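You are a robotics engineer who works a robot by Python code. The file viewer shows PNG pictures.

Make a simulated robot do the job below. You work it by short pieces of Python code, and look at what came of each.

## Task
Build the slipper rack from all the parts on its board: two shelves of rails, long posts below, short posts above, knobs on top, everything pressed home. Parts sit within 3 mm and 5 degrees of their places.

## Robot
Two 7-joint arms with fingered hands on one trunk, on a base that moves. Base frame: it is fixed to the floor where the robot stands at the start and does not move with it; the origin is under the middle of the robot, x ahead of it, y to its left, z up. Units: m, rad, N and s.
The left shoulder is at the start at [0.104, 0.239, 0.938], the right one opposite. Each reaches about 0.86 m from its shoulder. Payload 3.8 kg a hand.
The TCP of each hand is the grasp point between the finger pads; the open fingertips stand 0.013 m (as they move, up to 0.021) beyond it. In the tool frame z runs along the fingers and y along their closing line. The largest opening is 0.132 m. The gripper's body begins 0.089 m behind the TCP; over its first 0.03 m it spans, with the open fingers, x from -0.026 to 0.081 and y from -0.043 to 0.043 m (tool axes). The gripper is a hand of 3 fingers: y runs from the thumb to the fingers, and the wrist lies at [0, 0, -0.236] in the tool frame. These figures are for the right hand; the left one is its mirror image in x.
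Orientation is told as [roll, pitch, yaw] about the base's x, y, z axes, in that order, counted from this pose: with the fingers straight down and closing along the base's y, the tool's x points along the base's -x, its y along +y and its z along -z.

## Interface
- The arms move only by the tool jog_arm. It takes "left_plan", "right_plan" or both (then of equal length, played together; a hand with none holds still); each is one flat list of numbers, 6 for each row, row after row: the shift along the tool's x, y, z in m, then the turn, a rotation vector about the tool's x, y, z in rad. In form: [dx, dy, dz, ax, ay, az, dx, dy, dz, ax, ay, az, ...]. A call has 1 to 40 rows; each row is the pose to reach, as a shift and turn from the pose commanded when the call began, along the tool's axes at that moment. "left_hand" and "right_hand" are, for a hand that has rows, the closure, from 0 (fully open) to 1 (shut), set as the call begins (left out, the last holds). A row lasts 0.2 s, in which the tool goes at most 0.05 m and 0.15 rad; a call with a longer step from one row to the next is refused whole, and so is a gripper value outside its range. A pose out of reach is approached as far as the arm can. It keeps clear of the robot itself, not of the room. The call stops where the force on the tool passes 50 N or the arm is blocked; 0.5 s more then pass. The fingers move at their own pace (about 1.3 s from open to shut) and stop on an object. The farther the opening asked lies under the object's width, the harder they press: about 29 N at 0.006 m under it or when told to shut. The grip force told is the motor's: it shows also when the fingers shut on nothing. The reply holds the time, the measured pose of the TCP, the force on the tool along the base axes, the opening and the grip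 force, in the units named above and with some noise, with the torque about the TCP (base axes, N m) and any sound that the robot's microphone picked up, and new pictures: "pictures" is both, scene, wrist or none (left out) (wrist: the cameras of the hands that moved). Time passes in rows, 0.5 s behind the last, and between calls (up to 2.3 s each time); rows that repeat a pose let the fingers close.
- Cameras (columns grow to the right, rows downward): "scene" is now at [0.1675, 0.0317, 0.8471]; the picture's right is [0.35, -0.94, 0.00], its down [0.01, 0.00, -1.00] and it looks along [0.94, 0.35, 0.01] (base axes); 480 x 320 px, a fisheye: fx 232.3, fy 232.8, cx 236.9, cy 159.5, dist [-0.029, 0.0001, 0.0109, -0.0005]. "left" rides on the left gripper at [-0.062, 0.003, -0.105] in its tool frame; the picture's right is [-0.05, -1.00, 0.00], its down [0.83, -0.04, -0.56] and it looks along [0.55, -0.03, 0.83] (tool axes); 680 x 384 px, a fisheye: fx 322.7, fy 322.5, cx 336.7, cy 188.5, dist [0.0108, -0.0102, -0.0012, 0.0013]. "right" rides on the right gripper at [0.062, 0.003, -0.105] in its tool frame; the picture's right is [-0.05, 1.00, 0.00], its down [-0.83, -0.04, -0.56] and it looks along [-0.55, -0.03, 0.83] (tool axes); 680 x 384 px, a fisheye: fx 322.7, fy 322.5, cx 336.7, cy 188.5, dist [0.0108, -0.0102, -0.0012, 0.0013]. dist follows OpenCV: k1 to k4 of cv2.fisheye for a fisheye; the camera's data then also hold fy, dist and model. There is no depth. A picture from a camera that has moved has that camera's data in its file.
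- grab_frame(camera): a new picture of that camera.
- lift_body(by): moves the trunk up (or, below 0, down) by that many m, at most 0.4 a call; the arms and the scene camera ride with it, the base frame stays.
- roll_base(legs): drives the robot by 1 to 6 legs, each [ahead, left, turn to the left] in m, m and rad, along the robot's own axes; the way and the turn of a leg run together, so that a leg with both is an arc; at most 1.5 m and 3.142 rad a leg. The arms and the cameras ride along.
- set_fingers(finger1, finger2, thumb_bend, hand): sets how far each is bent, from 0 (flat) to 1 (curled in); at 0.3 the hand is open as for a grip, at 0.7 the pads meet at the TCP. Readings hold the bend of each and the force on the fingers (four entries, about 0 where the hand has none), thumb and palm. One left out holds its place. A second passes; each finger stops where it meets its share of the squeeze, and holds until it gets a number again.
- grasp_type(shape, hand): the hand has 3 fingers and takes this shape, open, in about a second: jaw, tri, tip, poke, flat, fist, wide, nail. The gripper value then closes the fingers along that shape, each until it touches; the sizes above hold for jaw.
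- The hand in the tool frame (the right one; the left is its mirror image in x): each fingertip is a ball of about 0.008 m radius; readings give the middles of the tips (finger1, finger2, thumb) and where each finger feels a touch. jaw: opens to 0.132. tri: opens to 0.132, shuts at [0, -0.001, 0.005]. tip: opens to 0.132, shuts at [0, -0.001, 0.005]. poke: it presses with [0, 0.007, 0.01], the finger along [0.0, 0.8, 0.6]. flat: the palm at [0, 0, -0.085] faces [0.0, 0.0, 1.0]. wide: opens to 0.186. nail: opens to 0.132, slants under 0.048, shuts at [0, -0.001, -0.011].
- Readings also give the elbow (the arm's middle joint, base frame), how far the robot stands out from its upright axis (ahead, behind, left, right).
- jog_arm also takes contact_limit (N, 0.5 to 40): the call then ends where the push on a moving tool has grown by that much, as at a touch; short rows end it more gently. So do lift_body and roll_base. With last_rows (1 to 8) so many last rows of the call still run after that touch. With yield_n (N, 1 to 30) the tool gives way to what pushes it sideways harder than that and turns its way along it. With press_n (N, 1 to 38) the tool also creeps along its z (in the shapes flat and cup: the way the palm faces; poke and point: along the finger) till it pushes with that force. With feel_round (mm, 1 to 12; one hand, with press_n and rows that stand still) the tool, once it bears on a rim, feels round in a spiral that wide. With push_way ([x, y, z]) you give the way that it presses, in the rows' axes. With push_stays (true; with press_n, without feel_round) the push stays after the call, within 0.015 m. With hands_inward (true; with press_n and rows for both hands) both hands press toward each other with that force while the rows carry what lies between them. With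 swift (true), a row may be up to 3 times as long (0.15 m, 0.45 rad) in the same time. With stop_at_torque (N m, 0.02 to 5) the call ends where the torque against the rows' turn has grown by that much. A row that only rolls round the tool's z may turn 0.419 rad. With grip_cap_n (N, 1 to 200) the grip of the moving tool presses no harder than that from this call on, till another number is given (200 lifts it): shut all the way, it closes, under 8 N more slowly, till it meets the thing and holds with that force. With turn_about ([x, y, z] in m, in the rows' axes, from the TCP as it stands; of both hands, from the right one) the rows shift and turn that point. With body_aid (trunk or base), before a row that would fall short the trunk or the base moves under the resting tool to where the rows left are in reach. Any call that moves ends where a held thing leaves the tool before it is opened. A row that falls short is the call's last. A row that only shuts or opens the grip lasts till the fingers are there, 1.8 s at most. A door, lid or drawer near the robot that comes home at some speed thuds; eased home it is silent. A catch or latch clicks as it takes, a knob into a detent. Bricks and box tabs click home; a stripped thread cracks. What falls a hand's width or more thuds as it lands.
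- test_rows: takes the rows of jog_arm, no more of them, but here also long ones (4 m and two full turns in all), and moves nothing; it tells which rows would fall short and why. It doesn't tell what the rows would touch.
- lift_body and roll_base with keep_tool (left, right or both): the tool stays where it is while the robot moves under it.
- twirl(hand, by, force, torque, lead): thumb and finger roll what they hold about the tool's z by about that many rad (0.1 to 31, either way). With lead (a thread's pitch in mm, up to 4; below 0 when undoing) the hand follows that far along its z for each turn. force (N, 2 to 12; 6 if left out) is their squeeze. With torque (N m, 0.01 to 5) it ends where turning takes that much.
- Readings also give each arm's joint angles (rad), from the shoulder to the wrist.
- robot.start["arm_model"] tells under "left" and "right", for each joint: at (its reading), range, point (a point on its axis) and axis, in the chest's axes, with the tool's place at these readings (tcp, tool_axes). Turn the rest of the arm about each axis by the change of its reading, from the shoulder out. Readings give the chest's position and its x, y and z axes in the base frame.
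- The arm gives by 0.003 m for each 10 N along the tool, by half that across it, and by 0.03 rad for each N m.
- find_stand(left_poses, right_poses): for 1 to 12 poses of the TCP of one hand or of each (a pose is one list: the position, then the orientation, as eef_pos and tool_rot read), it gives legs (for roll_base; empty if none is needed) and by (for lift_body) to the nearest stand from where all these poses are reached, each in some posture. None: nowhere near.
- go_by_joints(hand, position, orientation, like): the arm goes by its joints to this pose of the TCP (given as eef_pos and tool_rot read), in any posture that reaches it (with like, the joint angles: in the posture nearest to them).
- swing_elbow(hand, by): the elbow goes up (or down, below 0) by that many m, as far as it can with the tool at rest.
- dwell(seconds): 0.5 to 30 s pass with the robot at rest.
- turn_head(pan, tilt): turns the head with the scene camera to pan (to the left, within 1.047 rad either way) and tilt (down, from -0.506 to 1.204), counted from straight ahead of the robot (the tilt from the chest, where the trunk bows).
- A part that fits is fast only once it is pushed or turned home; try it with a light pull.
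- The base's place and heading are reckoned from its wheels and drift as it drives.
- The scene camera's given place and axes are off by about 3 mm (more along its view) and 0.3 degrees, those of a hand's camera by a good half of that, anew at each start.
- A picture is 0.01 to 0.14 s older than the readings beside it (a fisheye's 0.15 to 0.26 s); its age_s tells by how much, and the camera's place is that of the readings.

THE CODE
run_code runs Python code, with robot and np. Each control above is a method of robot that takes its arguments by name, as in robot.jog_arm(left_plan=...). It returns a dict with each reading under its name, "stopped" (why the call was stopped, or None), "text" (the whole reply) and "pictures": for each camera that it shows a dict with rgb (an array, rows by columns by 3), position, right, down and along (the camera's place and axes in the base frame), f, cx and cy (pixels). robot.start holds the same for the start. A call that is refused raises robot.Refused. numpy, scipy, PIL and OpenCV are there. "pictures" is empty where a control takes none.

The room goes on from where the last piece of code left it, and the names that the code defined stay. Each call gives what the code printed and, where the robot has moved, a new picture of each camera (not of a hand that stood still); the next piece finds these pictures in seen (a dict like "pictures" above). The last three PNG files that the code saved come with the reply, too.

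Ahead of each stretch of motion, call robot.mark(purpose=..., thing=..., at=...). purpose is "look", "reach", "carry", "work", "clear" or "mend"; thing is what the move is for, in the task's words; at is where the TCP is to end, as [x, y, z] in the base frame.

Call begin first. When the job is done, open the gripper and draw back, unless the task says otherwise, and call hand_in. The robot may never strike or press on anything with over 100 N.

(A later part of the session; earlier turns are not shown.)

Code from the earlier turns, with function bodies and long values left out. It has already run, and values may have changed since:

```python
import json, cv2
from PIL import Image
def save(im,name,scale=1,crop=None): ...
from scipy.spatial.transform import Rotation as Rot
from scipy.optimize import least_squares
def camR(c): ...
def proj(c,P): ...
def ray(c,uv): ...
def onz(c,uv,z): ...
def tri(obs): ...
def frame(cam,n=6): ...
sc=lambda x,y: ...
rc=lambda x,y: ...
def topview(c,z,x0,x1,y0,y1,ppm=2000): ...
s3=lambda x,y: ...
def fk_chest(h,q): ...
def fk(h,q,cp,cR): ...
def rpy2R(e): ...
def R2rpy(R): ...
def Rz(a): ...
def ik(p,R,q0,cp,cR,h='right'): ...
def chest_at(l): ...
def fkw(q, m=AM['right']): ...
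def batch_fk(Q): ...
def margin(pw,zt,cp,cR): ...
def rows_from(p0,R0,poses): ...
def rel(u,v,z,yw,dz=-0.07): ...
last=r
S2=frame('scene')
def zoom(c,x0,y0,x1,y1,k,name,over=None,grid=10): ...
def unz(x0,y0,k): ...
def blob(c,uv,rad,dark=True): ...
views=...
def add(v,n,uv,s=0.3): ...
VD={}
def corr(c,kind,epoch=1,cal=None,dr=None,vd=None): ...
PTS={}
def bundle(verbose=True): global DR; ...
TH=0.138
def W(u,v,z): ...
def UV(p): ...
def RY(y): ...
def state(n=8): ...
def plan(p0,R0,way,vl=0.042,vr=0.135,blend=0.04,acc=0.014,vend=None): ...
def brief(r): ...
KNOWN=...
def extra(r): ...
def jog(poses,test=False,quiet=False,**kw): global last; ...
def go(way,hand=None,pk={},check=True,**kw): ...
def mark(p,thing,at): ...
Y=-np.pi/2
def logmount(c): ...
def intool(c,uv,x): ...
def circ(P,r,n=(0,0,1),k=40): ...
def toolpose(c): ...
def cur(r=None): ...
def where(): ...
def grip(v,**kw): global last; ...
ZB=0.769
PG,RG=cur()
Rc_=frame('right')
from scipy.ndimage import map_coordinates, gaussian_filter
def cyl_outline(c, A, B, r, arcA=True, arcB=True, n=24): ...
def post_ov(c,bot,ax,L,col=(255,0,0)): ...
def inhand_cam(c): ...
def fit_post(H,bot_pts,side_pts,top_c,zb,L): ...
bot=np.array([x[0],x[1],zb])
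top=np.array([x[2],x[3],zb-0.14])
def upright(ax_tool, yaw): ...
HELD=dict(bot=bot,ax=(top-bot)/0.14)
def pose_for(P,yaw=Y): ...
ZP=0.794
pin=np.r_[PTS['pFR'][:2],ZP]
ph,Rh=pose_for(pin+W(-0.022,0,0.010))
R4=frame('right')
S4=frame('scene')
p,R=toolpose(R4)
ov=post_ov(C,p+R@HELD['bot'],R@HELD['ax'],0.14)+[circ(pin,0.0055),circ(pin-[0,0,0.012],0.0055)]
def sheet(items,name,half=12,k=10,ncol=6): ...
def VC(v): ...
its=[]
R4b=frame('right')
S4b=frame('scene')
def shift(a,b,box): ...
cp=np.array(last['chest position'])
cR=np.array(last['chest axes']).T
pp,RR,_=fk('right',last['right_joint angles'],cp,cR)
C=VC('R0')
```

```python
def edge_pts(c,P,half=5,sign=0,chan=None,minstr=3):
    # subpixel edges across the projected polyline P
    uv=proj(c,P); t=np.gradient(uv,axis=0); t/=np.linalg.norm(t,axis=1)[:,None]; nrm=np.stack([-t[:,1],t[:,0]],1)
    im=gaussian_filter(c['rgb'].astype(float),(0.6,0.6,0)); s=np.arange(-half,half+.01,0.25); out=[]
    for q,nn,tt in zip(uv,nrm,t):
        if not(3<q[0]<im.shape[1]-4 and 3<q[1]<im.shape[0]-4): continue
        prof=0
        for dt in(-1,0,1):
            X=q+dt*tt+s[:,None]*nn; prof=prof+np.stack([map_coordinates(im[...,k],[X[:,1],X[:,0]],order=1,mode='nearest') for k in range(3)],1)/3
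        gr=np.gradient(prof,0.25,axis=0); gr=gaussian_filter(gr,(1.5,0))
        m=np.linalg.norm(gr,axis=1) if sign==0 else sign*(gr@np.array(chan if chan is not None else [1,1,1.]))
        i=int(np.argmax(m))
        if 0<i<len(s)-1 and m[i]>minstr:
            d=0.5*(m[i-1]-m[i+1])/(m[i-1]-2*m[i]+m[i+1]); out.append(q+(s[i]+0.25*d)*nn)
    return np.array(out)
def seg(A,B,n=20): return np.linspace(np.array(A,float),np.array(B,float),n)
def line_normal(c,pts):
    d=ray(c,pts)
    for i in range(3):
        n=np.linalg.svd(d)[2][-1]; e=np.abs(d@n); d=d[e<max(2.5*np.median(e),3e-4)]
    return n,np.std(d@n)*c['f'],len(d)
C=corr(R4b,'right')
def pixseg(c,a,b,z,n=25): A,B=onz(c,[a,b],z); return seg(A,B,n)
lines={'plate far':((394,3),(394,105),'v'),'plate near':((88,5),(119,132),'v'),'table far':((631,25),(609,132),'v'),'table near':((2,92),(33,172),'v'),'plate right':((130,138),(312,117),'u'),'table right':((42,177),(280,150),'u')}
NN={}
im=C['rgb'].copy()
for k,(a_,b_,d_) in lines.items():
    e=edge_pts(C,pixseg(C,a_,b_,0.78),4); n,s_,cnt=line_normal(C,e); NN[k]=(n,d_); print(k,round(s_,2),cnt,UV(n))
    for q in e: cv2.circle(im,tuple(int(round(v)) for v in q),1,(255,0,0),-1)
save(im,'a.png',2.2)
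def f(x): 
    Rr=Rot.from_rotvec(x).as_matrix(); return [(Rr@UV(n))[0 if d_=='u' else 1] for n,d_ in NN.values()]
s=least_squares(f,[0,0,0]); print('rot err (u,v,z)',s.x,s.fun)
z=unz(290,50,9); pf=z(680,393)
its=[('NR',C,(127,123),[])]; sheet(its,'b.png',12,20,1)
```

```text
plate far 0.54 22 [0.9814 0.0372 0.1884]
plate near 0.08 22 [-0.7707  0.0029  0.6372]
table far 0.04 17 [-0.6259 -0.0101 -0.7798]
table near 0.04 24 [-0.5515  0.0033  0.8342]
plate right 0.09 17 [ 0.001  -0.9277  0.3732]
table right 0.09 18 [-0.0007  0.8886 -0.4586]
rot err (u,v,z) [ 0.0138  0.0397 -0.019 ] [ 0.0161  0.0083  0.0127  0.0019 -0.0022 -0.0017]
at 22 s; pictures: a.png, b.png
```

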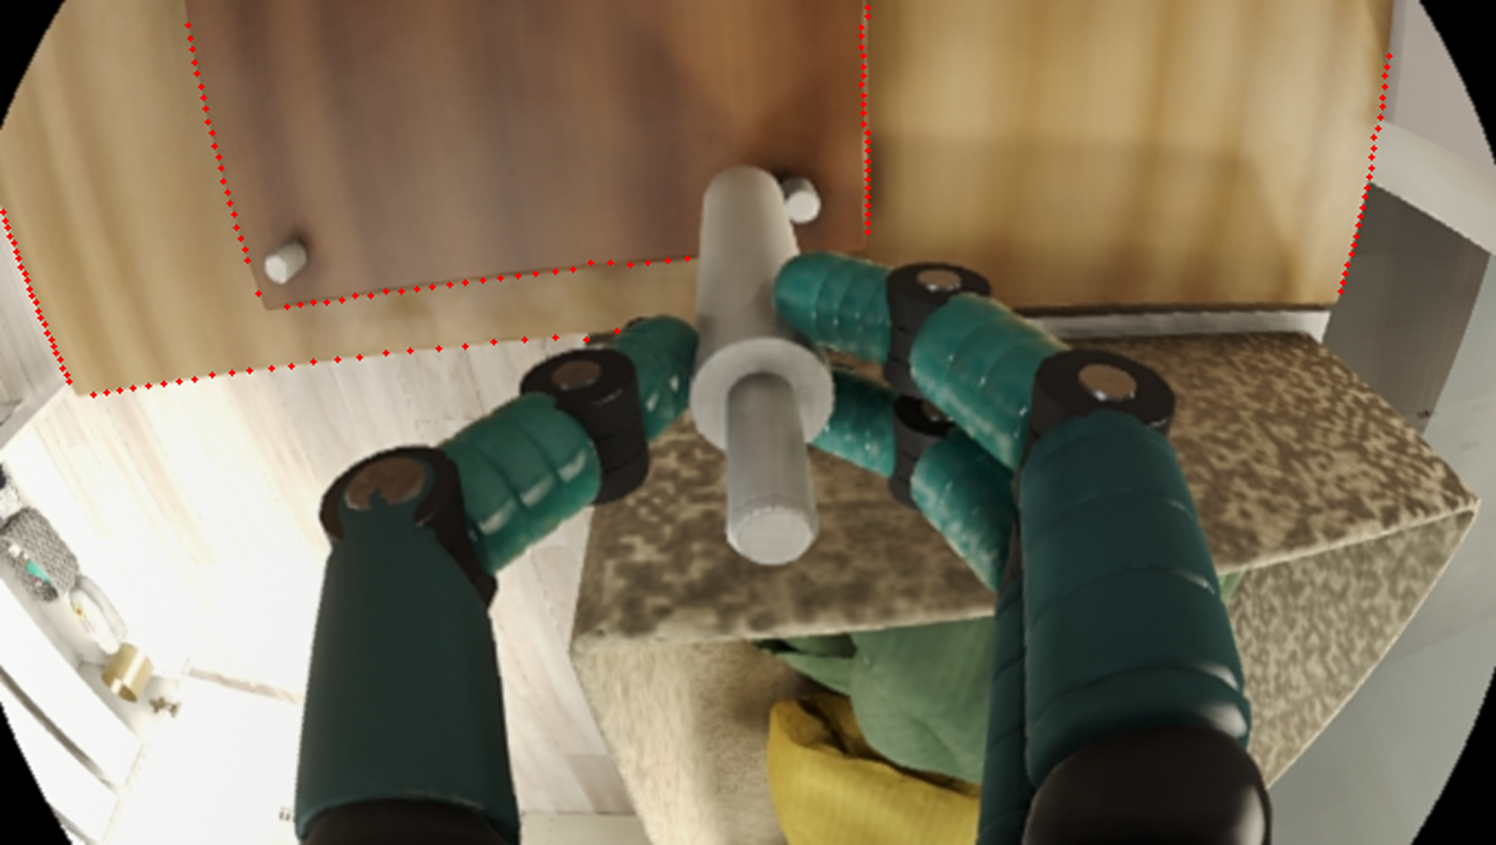

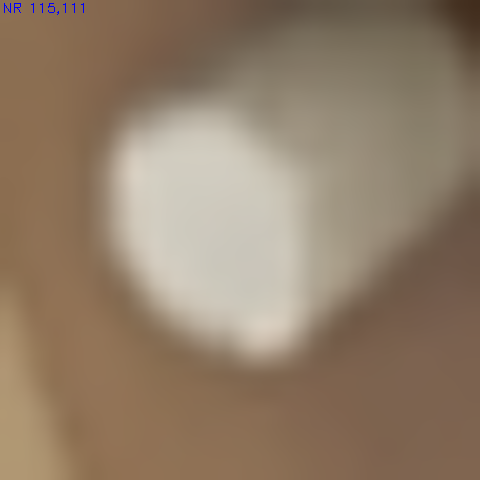

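```python
z=unz(290,50,9); pf=z(678,396); pn=(124.8,121.9)
for zz in(0.790,0.792,0.794,0.796): 
    A,B=onz(C,[pf,pn],zz); print(zz,UV(A),UV(B),np.linalg.norm(A-B))
```

```text
0.79 [ 0.9261 -0.327   0.79  ] [ 0.7297 -0.3267  0.79  ] 0.19641877423200493
0.792 [ 0.9259 -0.3264  0.792 ] [ 0.7313 -0.3261  0.792 ] 0.1946530584747747
0.794 [ 0.9257 -0.3257  0.794 ] [ 0.7328 -0.3254  0.794 ] 0.19288734271754449
0.796 [ 0.9255 -0.325   0.796 ] [ 0.7344 -0.3248  0.796 ] 0.19112162696031415
at 22 s; pictures: none, as the robot has not moved
```

```python
ZP=0.797
A,B=onz(C,[pf,pn],ZP); APP={'FR':A,'NR':B}
pt,Rt=pose_for(A+[0,0,0.004])
go([(pt+[0,0,0.003]+W(-0.006,0,0),Rt),(pt,Rt)],pk=dict(vl=0.015,acc=0.006)); print(where(),UV(pt))
R5=frame('right'); S5=frame('scene'); C5=corr(R5,'right'); p,R=toolpose(R5)
ov=post_ov(C5,p+R@HELD['bot'],R@HELD['ax'],0.14)+[circ(A,0.0055),circ(B,0.0055)]
zoom(C5,85,50,400,160,5,'a.png',ov); zoom(S5,315,130,370,200,12,'b.png')
print(UV(p+R@HELD['bot']))
```

```text
test: 4 every row is in reach
stop=None uvz=[ 0.9211 -0.3225  0.9013] rpy=[ 0.03  -0.004 -1.567] F=[0.2, 0.0, -0.6] T=[-0.01, -0.03, -0.01] w=0.0145 g=20.5 q=[1.485, 1.682, -1.984, 0.93, 2.26, -1.138, -0.131] ['right_touch: [[0.0076, 0.0105, 0.0052], [-0.0094, 0.0116, 0.0055], [0.0003, -0.0086, 0.0046]]', "right joints allow a turn about the tool's z of: [3.142, -2.793]"]
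settled uvz=[ 0.9208 -0.3235  0.9016] rpy=[ 0.0264 -0.0033 -1.5659] [ 0.9221 -0.3235  0.9026]
[ 0.9242 -0.3242  0.7999]
at 23 s; pictures: scene, right, a.png, b.png
```

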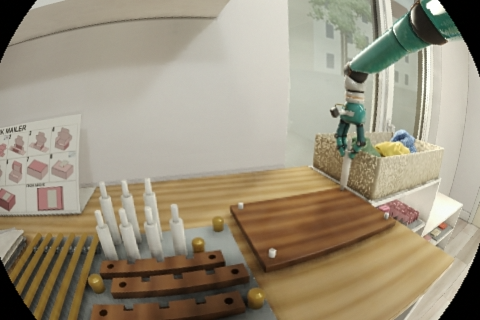

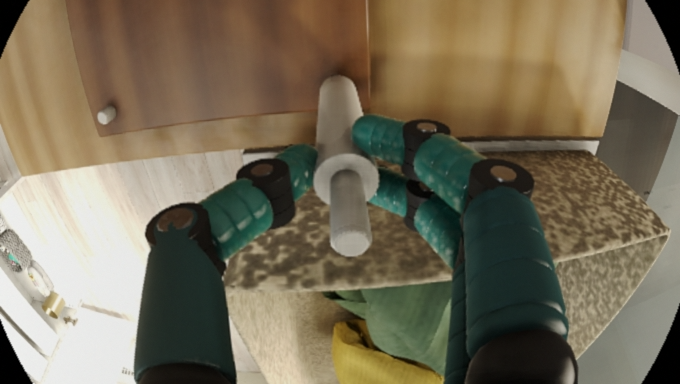

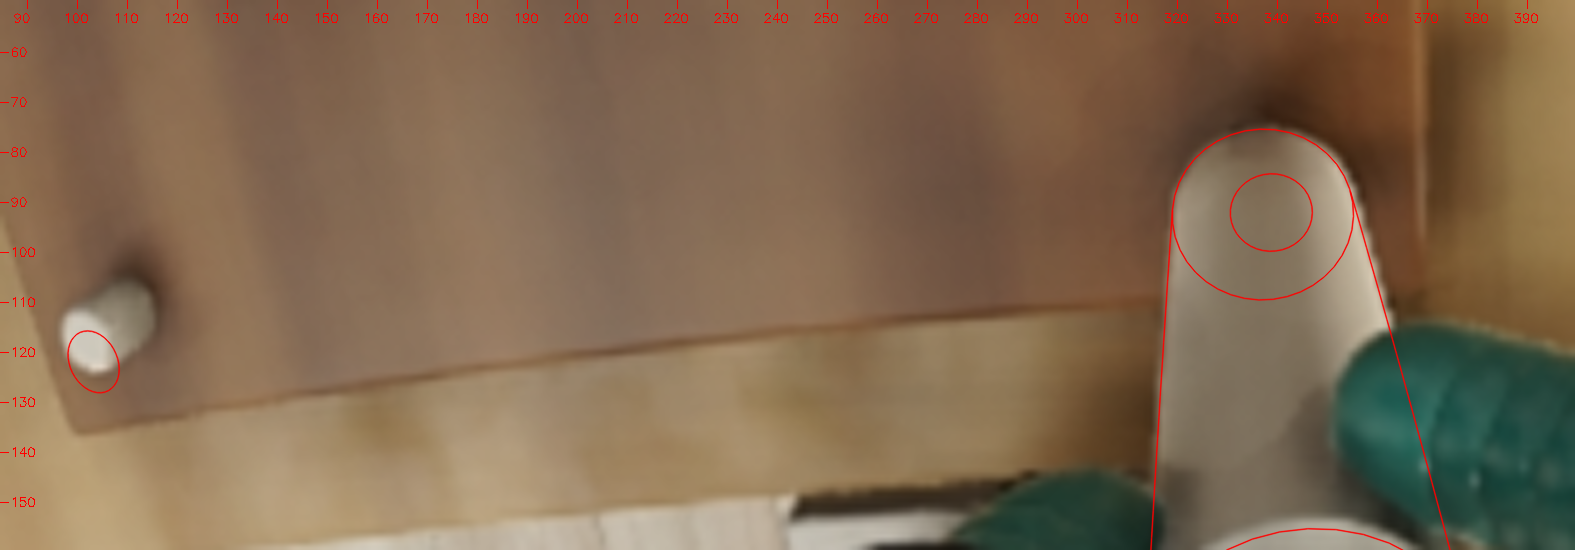

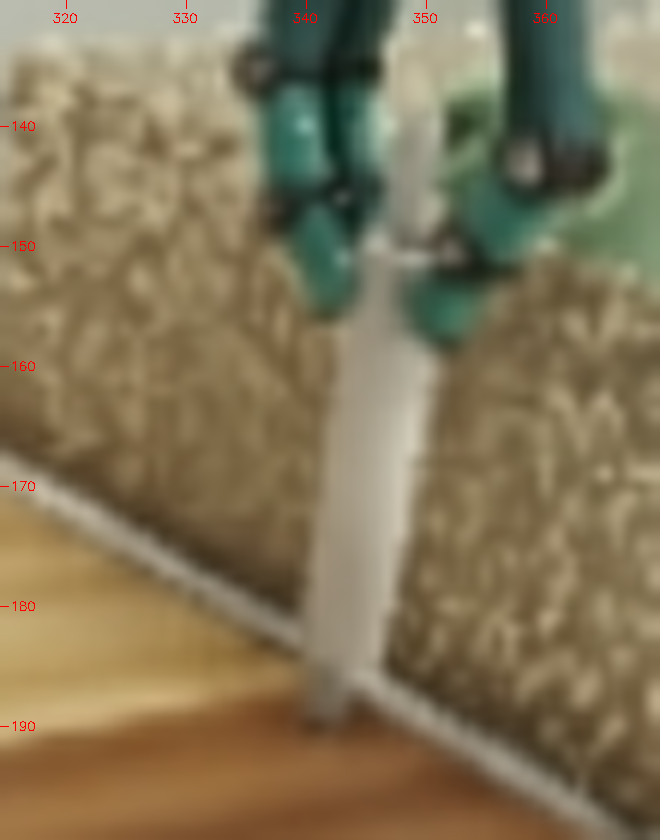

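```python
print(last['time_s'])
last=robot.dwell(seconds=0.5); print(last['time_s'],brief(last)); print(where())
R6=frame('right'); print(shift(R5,R6,(90,95,130,140)),shift(R5,R6,(360,20,400,100)))
```

```text
23.4
23.9 stop=None uvz=[ 0.9211 -0.3226  0.9012] rpy=[ 0.03  -0.004 -1.568] F=[0.8, 0.6, 0.1] T=[-0.03, -0.01, -0.02] w=0.0141 g=20.9 q=[1.485, 1.684, -1.984, 0.93, 2.26, -1.138, -0.129]
settled uvz=[ 0.9208 -0.3235  0.9016] rpy=[ 0.0266 -0.0036 -1.5664]
[-0.5719 -0.9665] [-0.1132 -1.0292]
at 24 s; pictures: scene
```

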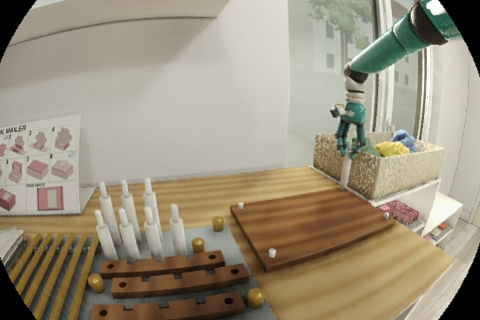

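```python
ZPL=0.785
def edge_uv(C,A,B,half=6,n=25,sign=0,chan=None):
    e=edge_pts(C,seg(W(*A),W(*B),n),half,sign,chan); return np.array([UV(x) for x in onz(C,e,A[2])])
for c in(R4b,R5,R6):
    C=corr(c,'right')
    e1=edge_uv(C,(0.73,-0.342,ZPL),(0.89,-0.342,ZPL),7); k=np.polyfit(e1[:,0],e1[:,1],1)
    e2=edge_uv(C,(0.947,-0.27,ZPL),(0.947,-0.315,ZPL),6,sign=1,chan=[0,1,0]); e2b=edge_uv(C,(0.947,-0.27,ZPL),(0.947,-0.315,ZPL),6,sign=-1,chan=[0,1,0])
    e3=edge_uv(C,(0.715,-0.27,ZPL),(0.715,-0.335,ZPL),6)
    print('right edge v at FR',np.polyval(k,0.925).round(4),'slope',k[0].round(4),'far',np.median(e2[:,0]).round(4),np.median(e2b[:,0]).round(4),'near',np.median(e3[:,0]).round(4))
print(UV(APP['FR']))
```

```text
right edge v at FR -0.3448 slope 0.0029 far 0.9483 0.9465 near 0.7137
right edge v at FR -0.3413 slope 0.0004 far 0.9475 0.9459 near 0.7136
right edge v at FR -0.3405 slope 0.0009 far 0.9475 0.9459 near 0.7133
[ 0.9254 -0.3247  0.797 ]
at 24 s; pictures: none, as the robot has not moved
```

```python
APP['FR']=W(0.9247,-0.3204,ZP)
p,R=cur(); d=APP['FR']+[0,0,0.002]-(p+R@HELD['bot'])
jog([(p+d,R)]*2); print(where())
def press(n,feel=None,rows=1,way=None,**kw):
    global last
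    p,R=cur(); k=dict(press_n=n,push_way=[float(x) for x in R.T@np.array(way if way is not None else [0,0,-1.])])
    if feel: k['feel_round']=feel
    t0=last['time_s']; last=robot.jog_arm(right_plan=[0.]*6*rows,**k,**kw); print(round(last['time_s']-t0,1),'s',brief(last),extra(last)); print(where()); return last
mark('work','long post',pose_for(APP['FR']-[0,0,0.012])[0])
press(16,4)
R7=frame('right'); S7=frame('scene'); H=inhand_cam(R7)
zoom(H,280,50,420,270,5,'a.png',post_ov(H,HELD['bot'],HELD['ax'],0.14)); zoom(S7,315,130,370,200,12,'b.png')
```

```text
stop=None uvz=[ 0.92   -0.3182  0.8996] rpy=[ 0.03  -0.004 -1.568] F=[0.1, 0.3, -0.8] T=[-0.01, -0.03, 0.03] w=0.0141 g=20.3 q=[1.489, 1.682, -1.983, 0.944, 2.251, -1.131, -0.115] ['right_touch: [[0.0088, 0.0095, 0.0041], [-0.0087, 0.0107, 0.0042], [-0.0002, -0.0091, 0.0043]]', "right joints allow a turn about the tool's z of: [3.142, -2.793]"]
settled uvz=[ 0.9208 -0.317   0.8992] rpy=[ 0.0262 -0.004  -1.5687]
3.6 s stop=stopped in row 1 (right hand): it sank and bears again, or is held from two sides; the commanded pose is now the measured one uvz=[ 0.9214 -0.3174  0.8823] rpy=[ 0.008  0.003 -1.569] F=[-1.6, -1.3, 4.1] T=[0.01, 0.02, 0.02] w=0.0151 g=28.5 q=[1.415, 1.632, -1.96, 0.874, 2.306, -1.14, -0.152] ['right_mean force: [-0.02, -0.07, 5.22]', 'right_touch: [[0.0085, 0.0089, 0.0041], [-0.0092, 0.011, 0.0037], [0.0001, -0.0086, 0.0043]]', "right joints allow a turn about the tool's z of: [3.316, -2.793]", 'the right tool went since the first touch: [-0.0002, -0.0003, -0.0143]', 'heard: snap', 'stopped in row 1 (right hand): it sank and bears again, or is held from two sides; the commanded pose is now the measured one']
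settled uvz=[ 0.9215 -0.3201  0.883 ] rpy=[ 0.0042  0.0026 -1.57  ]
at 28 s; pictures: scene, right, a.png, b.png
```

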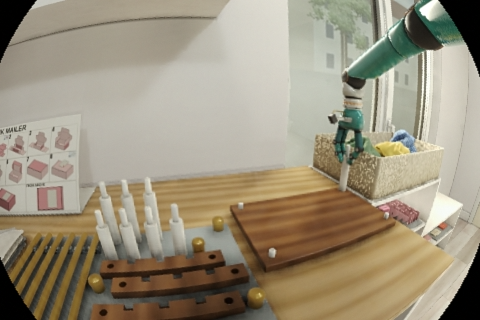

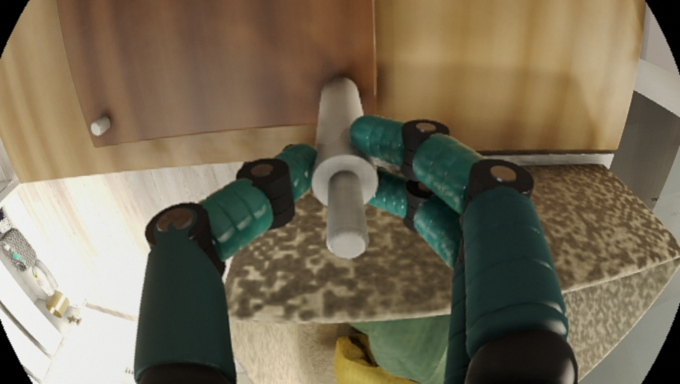

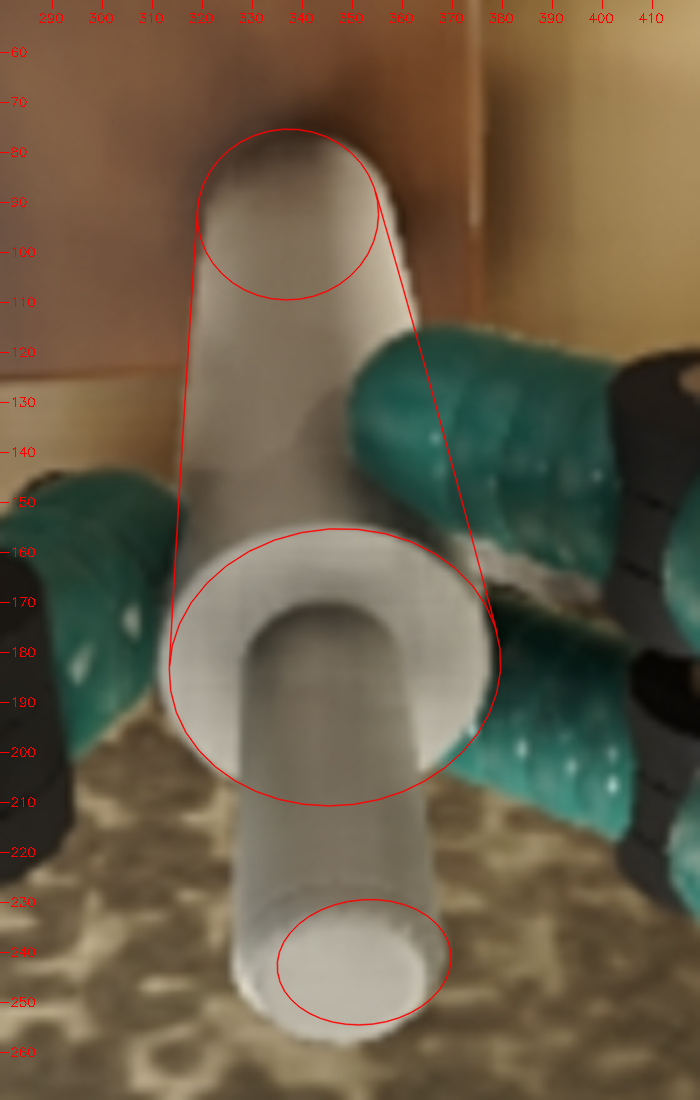

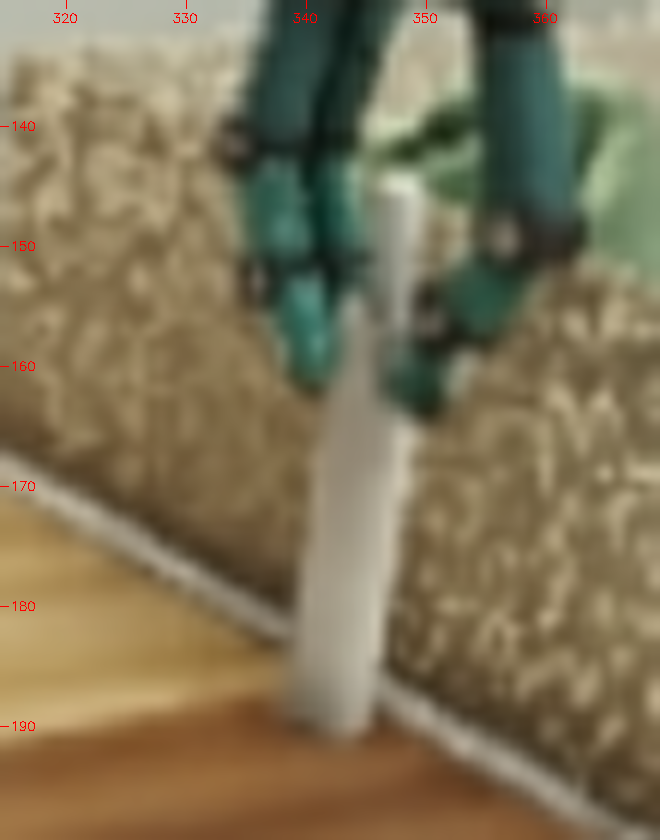

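```python
def tug(d=0.003):
    p,R=cur(); r=jog([(p+[0,0,d*0.6],R),(p+[0,0,d],R),(p+[0,0,d],R),(p+[0,0,d],R)]); print('rose',cur()[0][2]-p[2]); return r
tug(0.003)
```

```text
stop=None uvz=[ 0.9217 -0.3174  0.8827] rpy=[ 0.005  0.001 -1.57 ] F=[-3.2, -0.3, -1.7] T=[-0.01, 0.01, 0.04] w=0.0145 g=28.6 q=[1.417, 1.632, -1.958, 0.873, 2.302, -1.143, -0.152] ['right_mean force: [-2.94, 0.08, -1.87]', 'right_touch: [[0.0088, 0.0092, 0.004], [-0.0092, 0.011, 0.0048], [0.0, -0.0089, 0.0044]]', "right joints allow a turn about the tool's z of: [3.142, -2.793]"]
rose 0.0003974958006007778
at 29 s; pictures: scene
```

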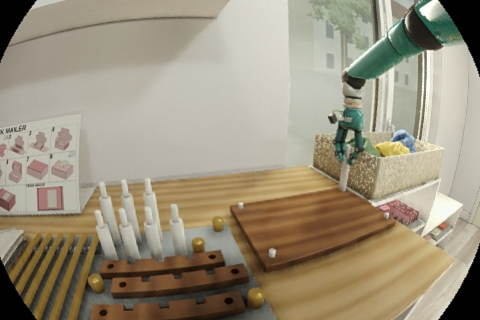

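```python
def cur(r=None):
    if r is not None: return np.array(r['right_eef_pos']),rpy2R(r['right_tool_rot'])
    p1,R1_=toolpose(robot.grab_frame(camera='right')['pictures']['right']); p2,R2_=cur(last)
    return (p1+p2)/2,Rot.from_matrix([R1_,R2_]).mean().as_matrix()
def go(way,hand=None,pk={},check=True,pre=0,hold=0,**kw):
    p0,R0=cur(); ps=plan(p0,R0,way,**pk); ps=[(p0,R0)]*pre+ps+[ps[-1]]*hold
    if check and not jog(ps,test=True): raise RuntimeError('not in reach')
    if hand is not None: kw['right_hand']=hand
    return jog(ps,**kw)
def extra(r): return [l for l in r['text'].split('\n') if not l.startswith(KNOWN+('right joints allow','right_touch','stopped in'))]
def look(cam='right',n=6):
    c=frame(cam,n)
    if cam=='scene': return corr(c,'scene')
    # camera placed on the present best estimate of the tool pose
    H=inhand_cam(c); p,R=cur(); C=dict(H); C['position']=p+R@H['position']
    for k in('right','down','along'): C[k]=R@H[k]
    C['H']=H; C['p']=p; C['R']=R; C['raw']=c; C['read']=cur(last); return C
def hidden(c,P,cyls):
    o=np.array(c['position']); hid=np.zeros(len(P),bool)
    D=P-o; Ln=np.linalg.norm(D,axis=1)
    for A,B,r in cyls:
        ax=B-A; L=np.linalg.norm(ax); ax=ax/L
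        t=np.linspace(0.2,1,200)[None,:,None]*(1-0.0015/Ln)[:,None,None]; X=o+t*D[:,None,:]-A; h=X@ax; rr=np.linalg.norm(X-h[...,None]*ax,axis=2)
        hid|=((h>2e-4)&(h<L-2e-4)&(rr<r*0.97)).any(1)
    return hid
def fit_edges(c,model,x0,halves=(6,4,2.5,2),prior=None,minstr=1.5,mask_teal=True):
    im=gaussian_filter(c['rgb'].astype(float),(0.6,0.6,0)); x=np.array(x0,float)
    for half in halves:
        cur_,cyls=model(x); s=np.arange(-half,half+.01,0.25); meas=[]
        for ci,(P,sign,chan) in enumerate(cur_):
            uv=proj(c,P); t=np.gradient(uv,axis=0); t/=np.linalg.norm(t,axis=1)[:,None]+1e-12; nrm=np.stack([-t[:,1],t[:,0]],1); hid=hidden(c,P,cyls) if cyls else np.zeros(len(P),bool)
            for j,(q,nn,tt) in enumerate(zip(uv,nrm,t)):
                if hid[j] or not(3<q[0]<im.shape[1]-4 and 3<q[1]<im.shape[0]-4): continue
                X=q+s[:,None]*nn; prof=0
                for dt in(-.7,0,.7): prof=prof+np.stack([map_coordinates(im[...,k],[X[:,1]+dt*tt[1],X[:,0]+dt*tt[0]],order=1,mode='nearest') for k in range(3)],1)/3
                if mask_teal and (prof[:,1]>prof[:,0]*1.22+3).any(): continue
                gr=gaussian_filter(np.gradient(prof,0.25,axis=0),(1.5,0)); m=np.linalg.norm(gr,axis=1) if sign==0 else sign*(gr@np.array(chan))
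                i=int(np.argmax(m))
                if 0<i<len(s)-1 and m[i]>minstr:
                    d=0.5*(m[i-1]-m[i+1])/(m[i-1]-2*m[i]+m[i+1]); meas.append((ci,j,q+(s[i]+0.25*d)*nn,nn))
        Q=np.array([m[2] for m in meas]);N=np.array([m[3] for m in meas])
        def f(xx):
            cc=model(xx)[0]; P=np.array([cc[m[0]][0][m[1]] for m in meas]); r=((proj(c,P)-Q)*N).sum(1)
            return r if prior is None else np.r_[r,(xx-np.array(x0))/np.array(prior)]
        sol=least_squares(f,x,x_scale=0.001,loss='cauchy',f_scale=max(0.4,half/5)); x=sol.x
    r=sol.fun[:len(meas)]; print('fit n',len(meas),'med',np.median(np.abs(r)).round(2),'inl',(np.abs(r)<0.8).mean().round(2))
    return x
def post_model(c,bot,ax,L,n=14):
    ax=np.array(ax)/np.linalg.norm(ax); sh=bot+ax*(L-0.030); top=bot+ax*L
    cv_=[(q,0,None) for q in cyl_outline(c,bot,sh,0.012,n=n)+cyl_outline(c,sh+ax*0.004,top-ax*0.002,0.0055,n=8)+[circ(bot,0.012,ax,40),circ(sh,0.012,ax,40)]]
    return cv_,[(bot,sh,0.012),(sh,top,0.0055)]
def mov(c,mod,col=(255,0,0)):
    out=[]
    for P,_,_ in mod[0]:
        h=hidden(c,P,mod[1]) if mod[1] else np.zeros(len(P),bool)
        idx=np.where(~h)[0]
        for run in np.split(idx,np.where(np.diff(idx)>1)[0]+1):
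            if len(run)>1: out.append((P[run],col))
    return out
def find_post(C,xy,L,zb=ZB,name='a.png',box=(270,20,410,170),k=5):
    m=lambda x:post_model(C,np.array([x[0],x[1],zb]),[0,0,1],L)
    x=fit_edges(C,m,xy,halves=(8,5,3,2)); print('post',UV([*x,0])[:2],'shift from guess',UV([*(x-xy),0])[:2]*1000)
    if name: zoom(C,*box,k,name,mov(C,m(x)))
    return x
p,R=cur(); POST={'FR':p+R@HELD['bot']}
hov=np.r_[PTS['L2'][:2],0.94]-0.0016*RY(Y)[:,1]
mark('clear','long post',p+[0,0,0.08])
go([(p+[0,0,0.085],R)],hand=0.70,pre=1,pk=dict(vend=0.03))
mark('reach','long post',hov-[0,0,0.07])
go([(hov+W(0,-0.04,0.025),RY(Y)),(hov,RY(Y))],hand=0.72,hold=1); print(where())
C=look(); x=find_post(C,PTS['L2'][:2],0.14)
```

```text
test: 6 every row is in reach
stop=None uvz=[ 0.9212 -0.3165  0.9689] rpy=[ 0.006  0.001 -1.571] F=[-0.2, -0.4, 0.0] T=[-0.02, -0.02, 0.0] w=0.0391 g=0.1 q=[1.6, 1.73, -1.878, 0.902, 2.117, -1.347, -0.089] []
test: 17 every row is in reach
stop=None uvz=[0.8571 0.2183 0.9397] rpy=[-0.001 -0.002 -1.573] F=[0.8, 0.3, -0.3] T=[0.02, 0.02, -0.03] w=0.0362 g=0.1 q=[1.861, 0.956, -1.787, 1.332, 1.923, -1.26, 1.171] []
settled uvz=[0.8564 0.2178 0.9411] rpy=[-0.0025 -0.0018 -1.572 ]
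fit n 89 med 0.45 inl 0.76
post [0.8582 0.2217] shift from guess [1.1214 2.4385]
at 35 s; pictures: scene, right, a.png
```

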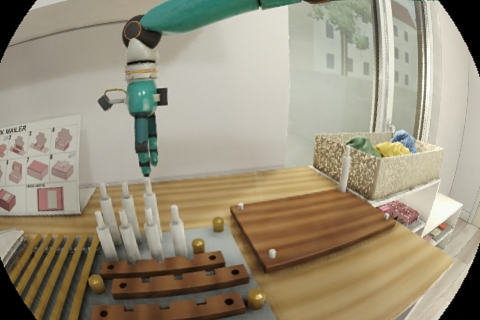

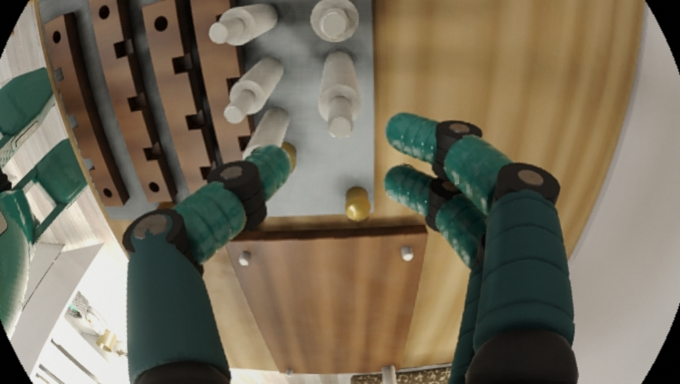

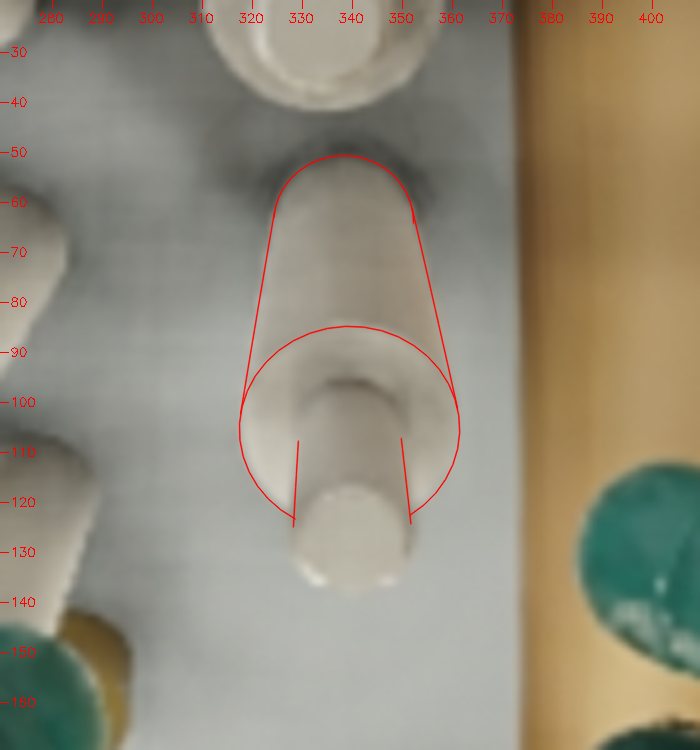

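```python
def pick_post(x,L,yaw=Y,depth=0.040):
    global PG,RG
    Rg=RY(yaw); g=np.r_[x,ZB+L-depth]-0.002*Rg[:,1]
    go([(g+[0,0,0.045],Rg,0.015),(g,Rg)],pk=dict(vl=0.025,acc=0.008),hold=1)
    C=look(); x2=find_post(C,x,L,name=None); p,R=cur(); off=R.T@(np.r_[x2,p[2]]-p)-[0,0.002,0]; print('offset in tool mm',off*1000)
    if np.abs(off).max()>0.006: raise RuntimeError('large offset')
    if np.abs(off[:2]).max()>0.0022: jog([(p+R@off,R)])
    grip(1.0); PG,RG=cur()
def fit_held(C,L,zb,x0=(0,0.002,0,0.002)):
    H=C['H']
    def m(x):
        bot=np.array([x[0],x[1],zb]); top=np.array([x[2],x[3],zb-L]); return post_model(H,bot,top-bot,L)
    x=fit_edges(H,m,x0,halves=(8,6,4,2.5,2),prior=[.01]*4); bot=np.array([x[0],x[1],zb]); top=np.array([x[2],x[3],zb-L])
    HELD.update(bot=bot,ax=(top-bot)/np.linalg.norm(top-bot)); print('held',x*1000,zb); return mov(H,m(x))
def pin_model(C,top,h,r=0.0055):
    top=np.array(top); b=top-[0,0,h]
    return [(q,0,None) for q in cyl_outline(C,b+[0,0,.003],top,r,n=4)+[circ(top,r,k=30)]],[]
def held_cyl(C,L): b=C['p']+C['R']@HELD['bot']; return (b,b+C['R']@HELD['ax']*(L-0.03),0.0135)
def find_pin(C,P,L,h=0.012,rad=9):
    # brightest disc near the prediction, then edges
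    g=gaussian_filter(C['rgb'].astype(float).min(2),1.0); best=None
    cyl=held_cyl(C,L) if L else None
    for du in np.arange(-rad,rad+.1,1)*1e-3:
        for dv in np.arange(-rad,rad+.1,1)*1e-3:
            Q=P+W(du,dv,0); a_=proj(C,circ(Q,0.004,k=13)); b_=proj(C,circ(Q,0.0072,k=13))
            d=map_coordinates(g,a_.T[::-1],order=1)-map_coordinates(g,b_.T[::-1],order=1); s=np.sort(d)[3:].clip(-99,60).mean()
            if best is None or s>best[0]: best=(s,Q)
    m=lambda x:(pin_model(C,[x[0],x[1],P[2]],h)[0],[cyl] if cyl else [])
    x=fit_edges(C,m,best[1][:2],halves=(2.5,2,1.5)); Q=np.r_[x,P[2]]; print('pin',UV(Q),'shift',UV(Q-P)[:2]*1000); return Q,mov(C,m(x),(0,200,0))
def tow(C,ov): return [(C['p']+P@C['R'].T,col) for P,col in ov]
def survey(P,L,zb,h=0.012):
    C=look(); ov=tow(C,fit_held(C,L,zb)); Q,o2=find_pin(C,P,L,h); zoom(C,290,50,410,230,5,'a.png',ov+o2); return Q,C
mark('reach','long post',np.r_[x,0.869])
pick_post(x,0.14)
pin=np.r_[PTS['pFL'][:2],0.796]; zb=PG[2]-ZB
ph=pin+W(-0.026,0,0.010+zb)
mark('carry','long post',pin+[0,0,zb])
go([(PG+[0,0,0.055],RG,0.025),(ph+W(0,0.03,0.016),RY(Y),0.03),(ph,RY(Y))],hold=2,pk=dict(vl=0.035,acc=0.01))
Q,C=survey(pin,0.14,zb)
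```

```text
test: 7 every row is in reach
stop=None uvz=[0.8553 0.2234 0.867 ] rpy=[ 0.     0.    -1.571] F=[-0.5, -0.6, -0.2] T=[0.0, -0.02, 0.0] w=0.0362 g=0.1 q=[1.756, 0.888, -1.819, 1.286, 1.876, -1.141, 1.178] []
fit n 65 med 0.62 inl 0.66
post [0.857  0.2203] shift from guess [-1.1608 -1.4337]
offset in tool mm [-2.7371 -0.7898 -0.0015]
stop=None uvz=[0.8545 0.2197 0.8669] rpy=[ 0.     0.    -1.571] F=[0.5, 0.0, -0.8] T=[0.02, -0.02, 0.02] w=0.0362 g=0.1 q=[1.756, 0.899, -1.819, 1.302, 1.873, -1.138, 1.183] []
stop=None uvz=[0.8547 0.2198 0.8667] rpy=[ 0.001  0.001 -1.573] F=[0.7, -0.9, -0.1] T=[-0.01, -0.03, -0.01] w=0.0154 g=29.0 q=[1.756, 0.897, -1.819, 1.3, 1.873, -1.138, 1.183] [[0.0116, 0.0131, 0.0049], [-0.0119, 0.0147, 0.0056], [-0.0001, -0.0161, 0.0027]] [9.5, 9.6, 0.0, 0.0, 19.1, 0.0] ['right_mean force: [0.15, 0.0, -0.01]']
test: 13 every row is in reach
stop=None uvz=[0.9006 0.0108 0.9053] rpy=[ 0.    -0.001 -1.572] F=[-0.6, -0.9, -0.2] T=[-0.01, 0.02, 0.0] w=0.0158 g=29.2 q=[1.754, 1.4, -1.868, 1.47, 1.89, -1.159, 0.833] ['right_mean force: [-0.05, -0.16, -0.87]']
fit n 69 med 0.26 inl 0.88
held [-0.5391 -0.5753 -0.0226  3.8519] 0.0982105172655785
fit n 35 med 0.37 inl 0.8
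pin [0.925  0.0107 0.796 ] shift [ 0.8399 -0.0923]
at 41 s; pictures: scene, right, a.png
```

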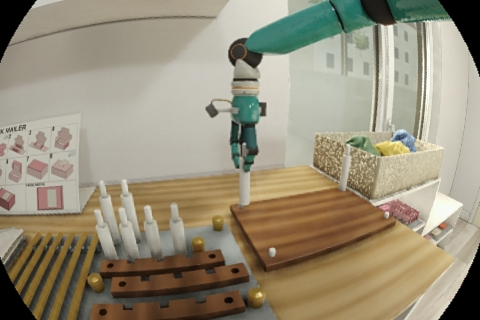

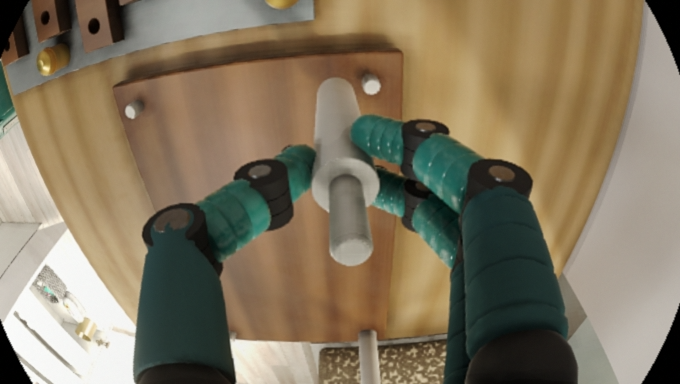

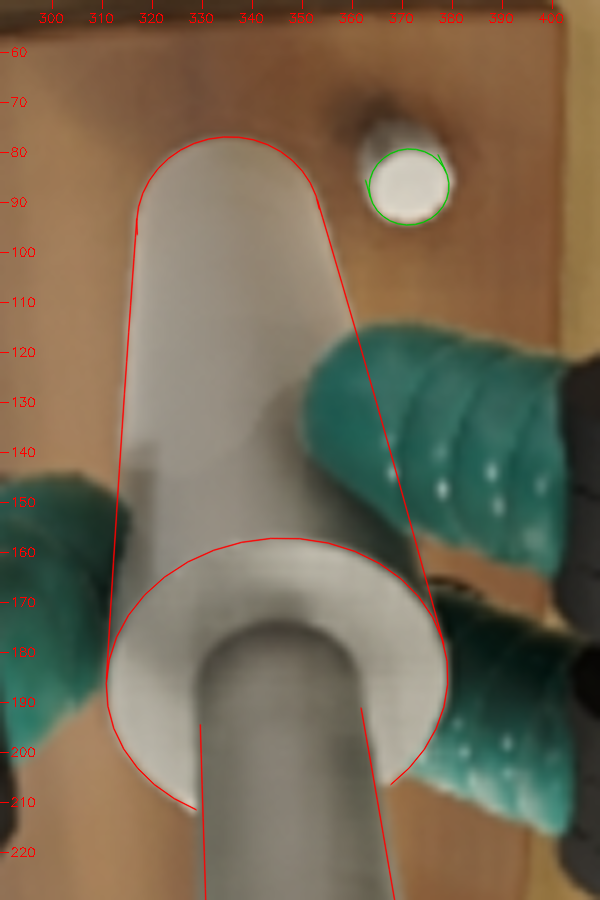

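```python
def seat(Q,thing,yaw=Y,sink=0.014,n=16,feel=4):
    pt,Rt=pose_for(Q+[0,0,0.003],yaw); p,R=cur()
    go([(pt+[0,0,0.004]+(p-pt)*[.25,.25,0],Rt),(pt,Rt)],pk=dict(vl=0.015,acc=0.006))
    p,R=cur(); print('bottom off mm',UV(p+R@HELD['bot']-Q)*1000)
    mark('work',thing,pt-[0,0,sink+.003]); r=press(n,feel); p,R=cur(); print('bottom now',UV(p+R@HELD['bot']))
    return 'snap' in r['text'] or 'click' in r['text']
if seat(Q,'long post'): tug(0.004)
```

```text
test: 4 every row is in reach
stop=None uvz=[0.9202 0.0113 0.896 ] rpy=[ 0.036  0.004 -1.572] F=[0.4, 0.0, -0.1] T=[0.01, 0.01, 0.04] w=0.0158 g=29.2 q=[1.723, 1.361, -1.855, 1.395, 1.883, -1.127, 0.801] []
bottom off mm [-1.8018  0.045   2.103 ]
2.5 s stop=stopped in row 1 (right hand): it sank and bears again, or is held from two sides; the commanded pose is now the measured one uvz=[0.9215 0.0119 0.8787] rpy=[ 0.045  0.006 -1.575] F=[-0.5, -1.3, 3.1] T=[-0.02, 0.06, 0.01] w=0.0165 g=29.4 q=[1.684, 1.347, -1.848, 1.388, 1.868, -1.089, 0.808] ['right_mean force: [0.36, -0.71, 3.25]', 'the right tool went since the first touch: [0.0015, -0.0008, -0.0009]', 'heard: snap']
settled uvz=[0.9219 0.011  0.8792] rpy=[ 0.0429  0.0071 -1.5746]
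bottom now [0.9256 0.0112 0.7811]
stop=None uvz=[0.9215 0.012  0.8792] rpy=[ 0.041  0.005 -1.574] F=[-0.5, -1.6, -6.2] T=[0.02, 0.04, -0.01] w=0.0159 g=28.9 q=[1.686, 1.349, -1.847, 1.391, 1.866, -1.093, 0.81] ['right_mean force: [0.07, -1.33, -5.04]']
rose 0.00047895630355676566
at 46 s; pictures: scene, right
```

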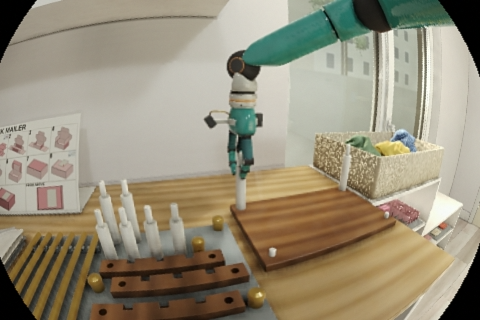

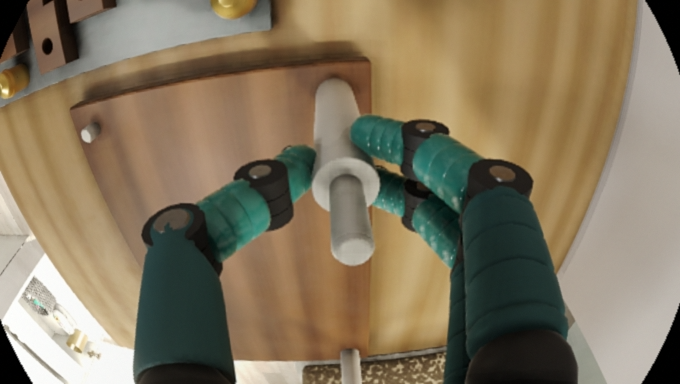

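```python
def leave(thing,up=0.075,hand=0.70):
    p,R=cur(); mark('clear',thing,p+[0,0,up]); go([(p+[0,0,up],R)],hand=hand,pre=1,pk=dict(vend=0.035))
def fetch_post(name,L,thing,via=None,yaw=Y,depth=0.040):
    hov=np.r_[PTS[name][:2],ZB+L+0.031]-0.002*RY(yaw)[:,1]
    mark('reach',thing,hov-[0,0,0.071])
    go((via or [])+[(hov+W(0,-0.03,0.02),RY(yaw)),(hov,RY(yaw))],hand=0.72,hold=1,pk=dict(acc=0.012))
    C=look(); x=find_post(C,PTS[name][:2],L,name=None)
    if np.linalg.norm(x-PTS[name][:2])>0.006: raise RuntimeError('post not where expected')
    pick_post((x+PTS[name][:2])/2,L,yaw,depth)
p,R=cur(); POST['FL']=p+R@HELD['bot']
leave('long post')
fetch_post('L3',0.14,'long post')
pin=W(0.735,-0.3204,0.796); zb=PG[2]-ZB
ph=pin+W(-0.026,0,0.010+zb)
mark('carry','long post',pin+[0,0,zb])
go([(PG+[0,0,0.06],RG,0.025),(W(0.857,0.10,0.93),RY(Y),0.05),(ph+W(0,0.04,0.016),RY(Y),0.04),(ph,RY(Y))],hold=2,pk=dict(acc=0.01))
Q,C=survey(pin,0.14,zb)
```

```text
test: 5 every row is in reach
stop=None uvz=[0.9229 0.0108 0.958 ] rpy=[ 0.044  0.006 -1.574] F=[0.6, 0.5, 0.1] T=[-0.04, 0.0, 0.01] w=0.0385 g=0.0 q=[1.799, 1.421, -1.782, 1.414, 1.874, -1.269, 0.803] []
test: 11 every row is in reach
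stop=None uvz=[0.8524 0.2669 0.9392] rpy=[ 0.    -0.003 -1.574] F=[-0.4, 0.6, 0.9] T=[-0.01, -0.02, 0.0] w=0.037 g=0.0 q=[1.869, 0.831, -1.751, 1.208, 1.93, -1.297, 1.192] []
fit n 80 med 0.48 inl 0.75
post [0.8575 0.2708] shift from guess [1.6664 4.8031]
test: 7 every row is in reach
stop=None uvz=[0.8558 0.2694 0.8682] rpy=[ 0.    -0.001 -1.574] F=[0.5, -0.4, 0.5] T=[0.01, -0.01, 0.01] w=0.037 g=0.1 q=[1.759, 0.761, -1.78, 1.14, 1.892, -1.189, 1.175] []
fit n 57 med 0.36 inl 0.75
post [0.8563 0.2669] shift from guess [-0.3839 -1.4516]
offset in tool mm [-0.9099 -1.5989  0.0003]
stop=None uvz=[0.8558 0.2694 0.8687] rpy=[ 0.002 -0.001 -1.574] F=[0.5, 0.6, 0.1] T=[0.05, -0.01, -0.02] w=0.0161 g=19.6 q=[1.761, 0.763, -1.78, 1.141, 1.892, -1.189, 1.176] [[0.0118, 0.0131, 0.0064], [-0.012, 0.0189, 0.0055], [-0.0003, -0.018, 0.0039]] [1.5, 0.2, 0.0, 0.0, 1.6, 0.0] ['right_mean force: [0.23, -0.1, -0.02]']
test: 22 every row is in reach
stop=None uvz=[ 0.7097 -0.319   0.9032] rpy=[ 0.004  0.003 -1.566] F=[0.0, -1.0, -0.4] T=[-0.01, 0.01, 0.0] w=0.015 g=20.4 q=[1.726, 2.396, -2.059, 1.881, 1.745, -1.126, 0.232] ['right_mean force: [0.29, -0.03, -0.82]']
fit n 68 med 0.25 inl 0.78
held [-1.3336  0.3034 -2.2117  4.6699] 0.10092998108024354
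fit n 34 med 0.31 inl 0.85
pin [ 0.7348 -0.3194  0.796 ] shift [-0.1659  0.982 ]
at 59 s; pictures: scene, right, a.png
```

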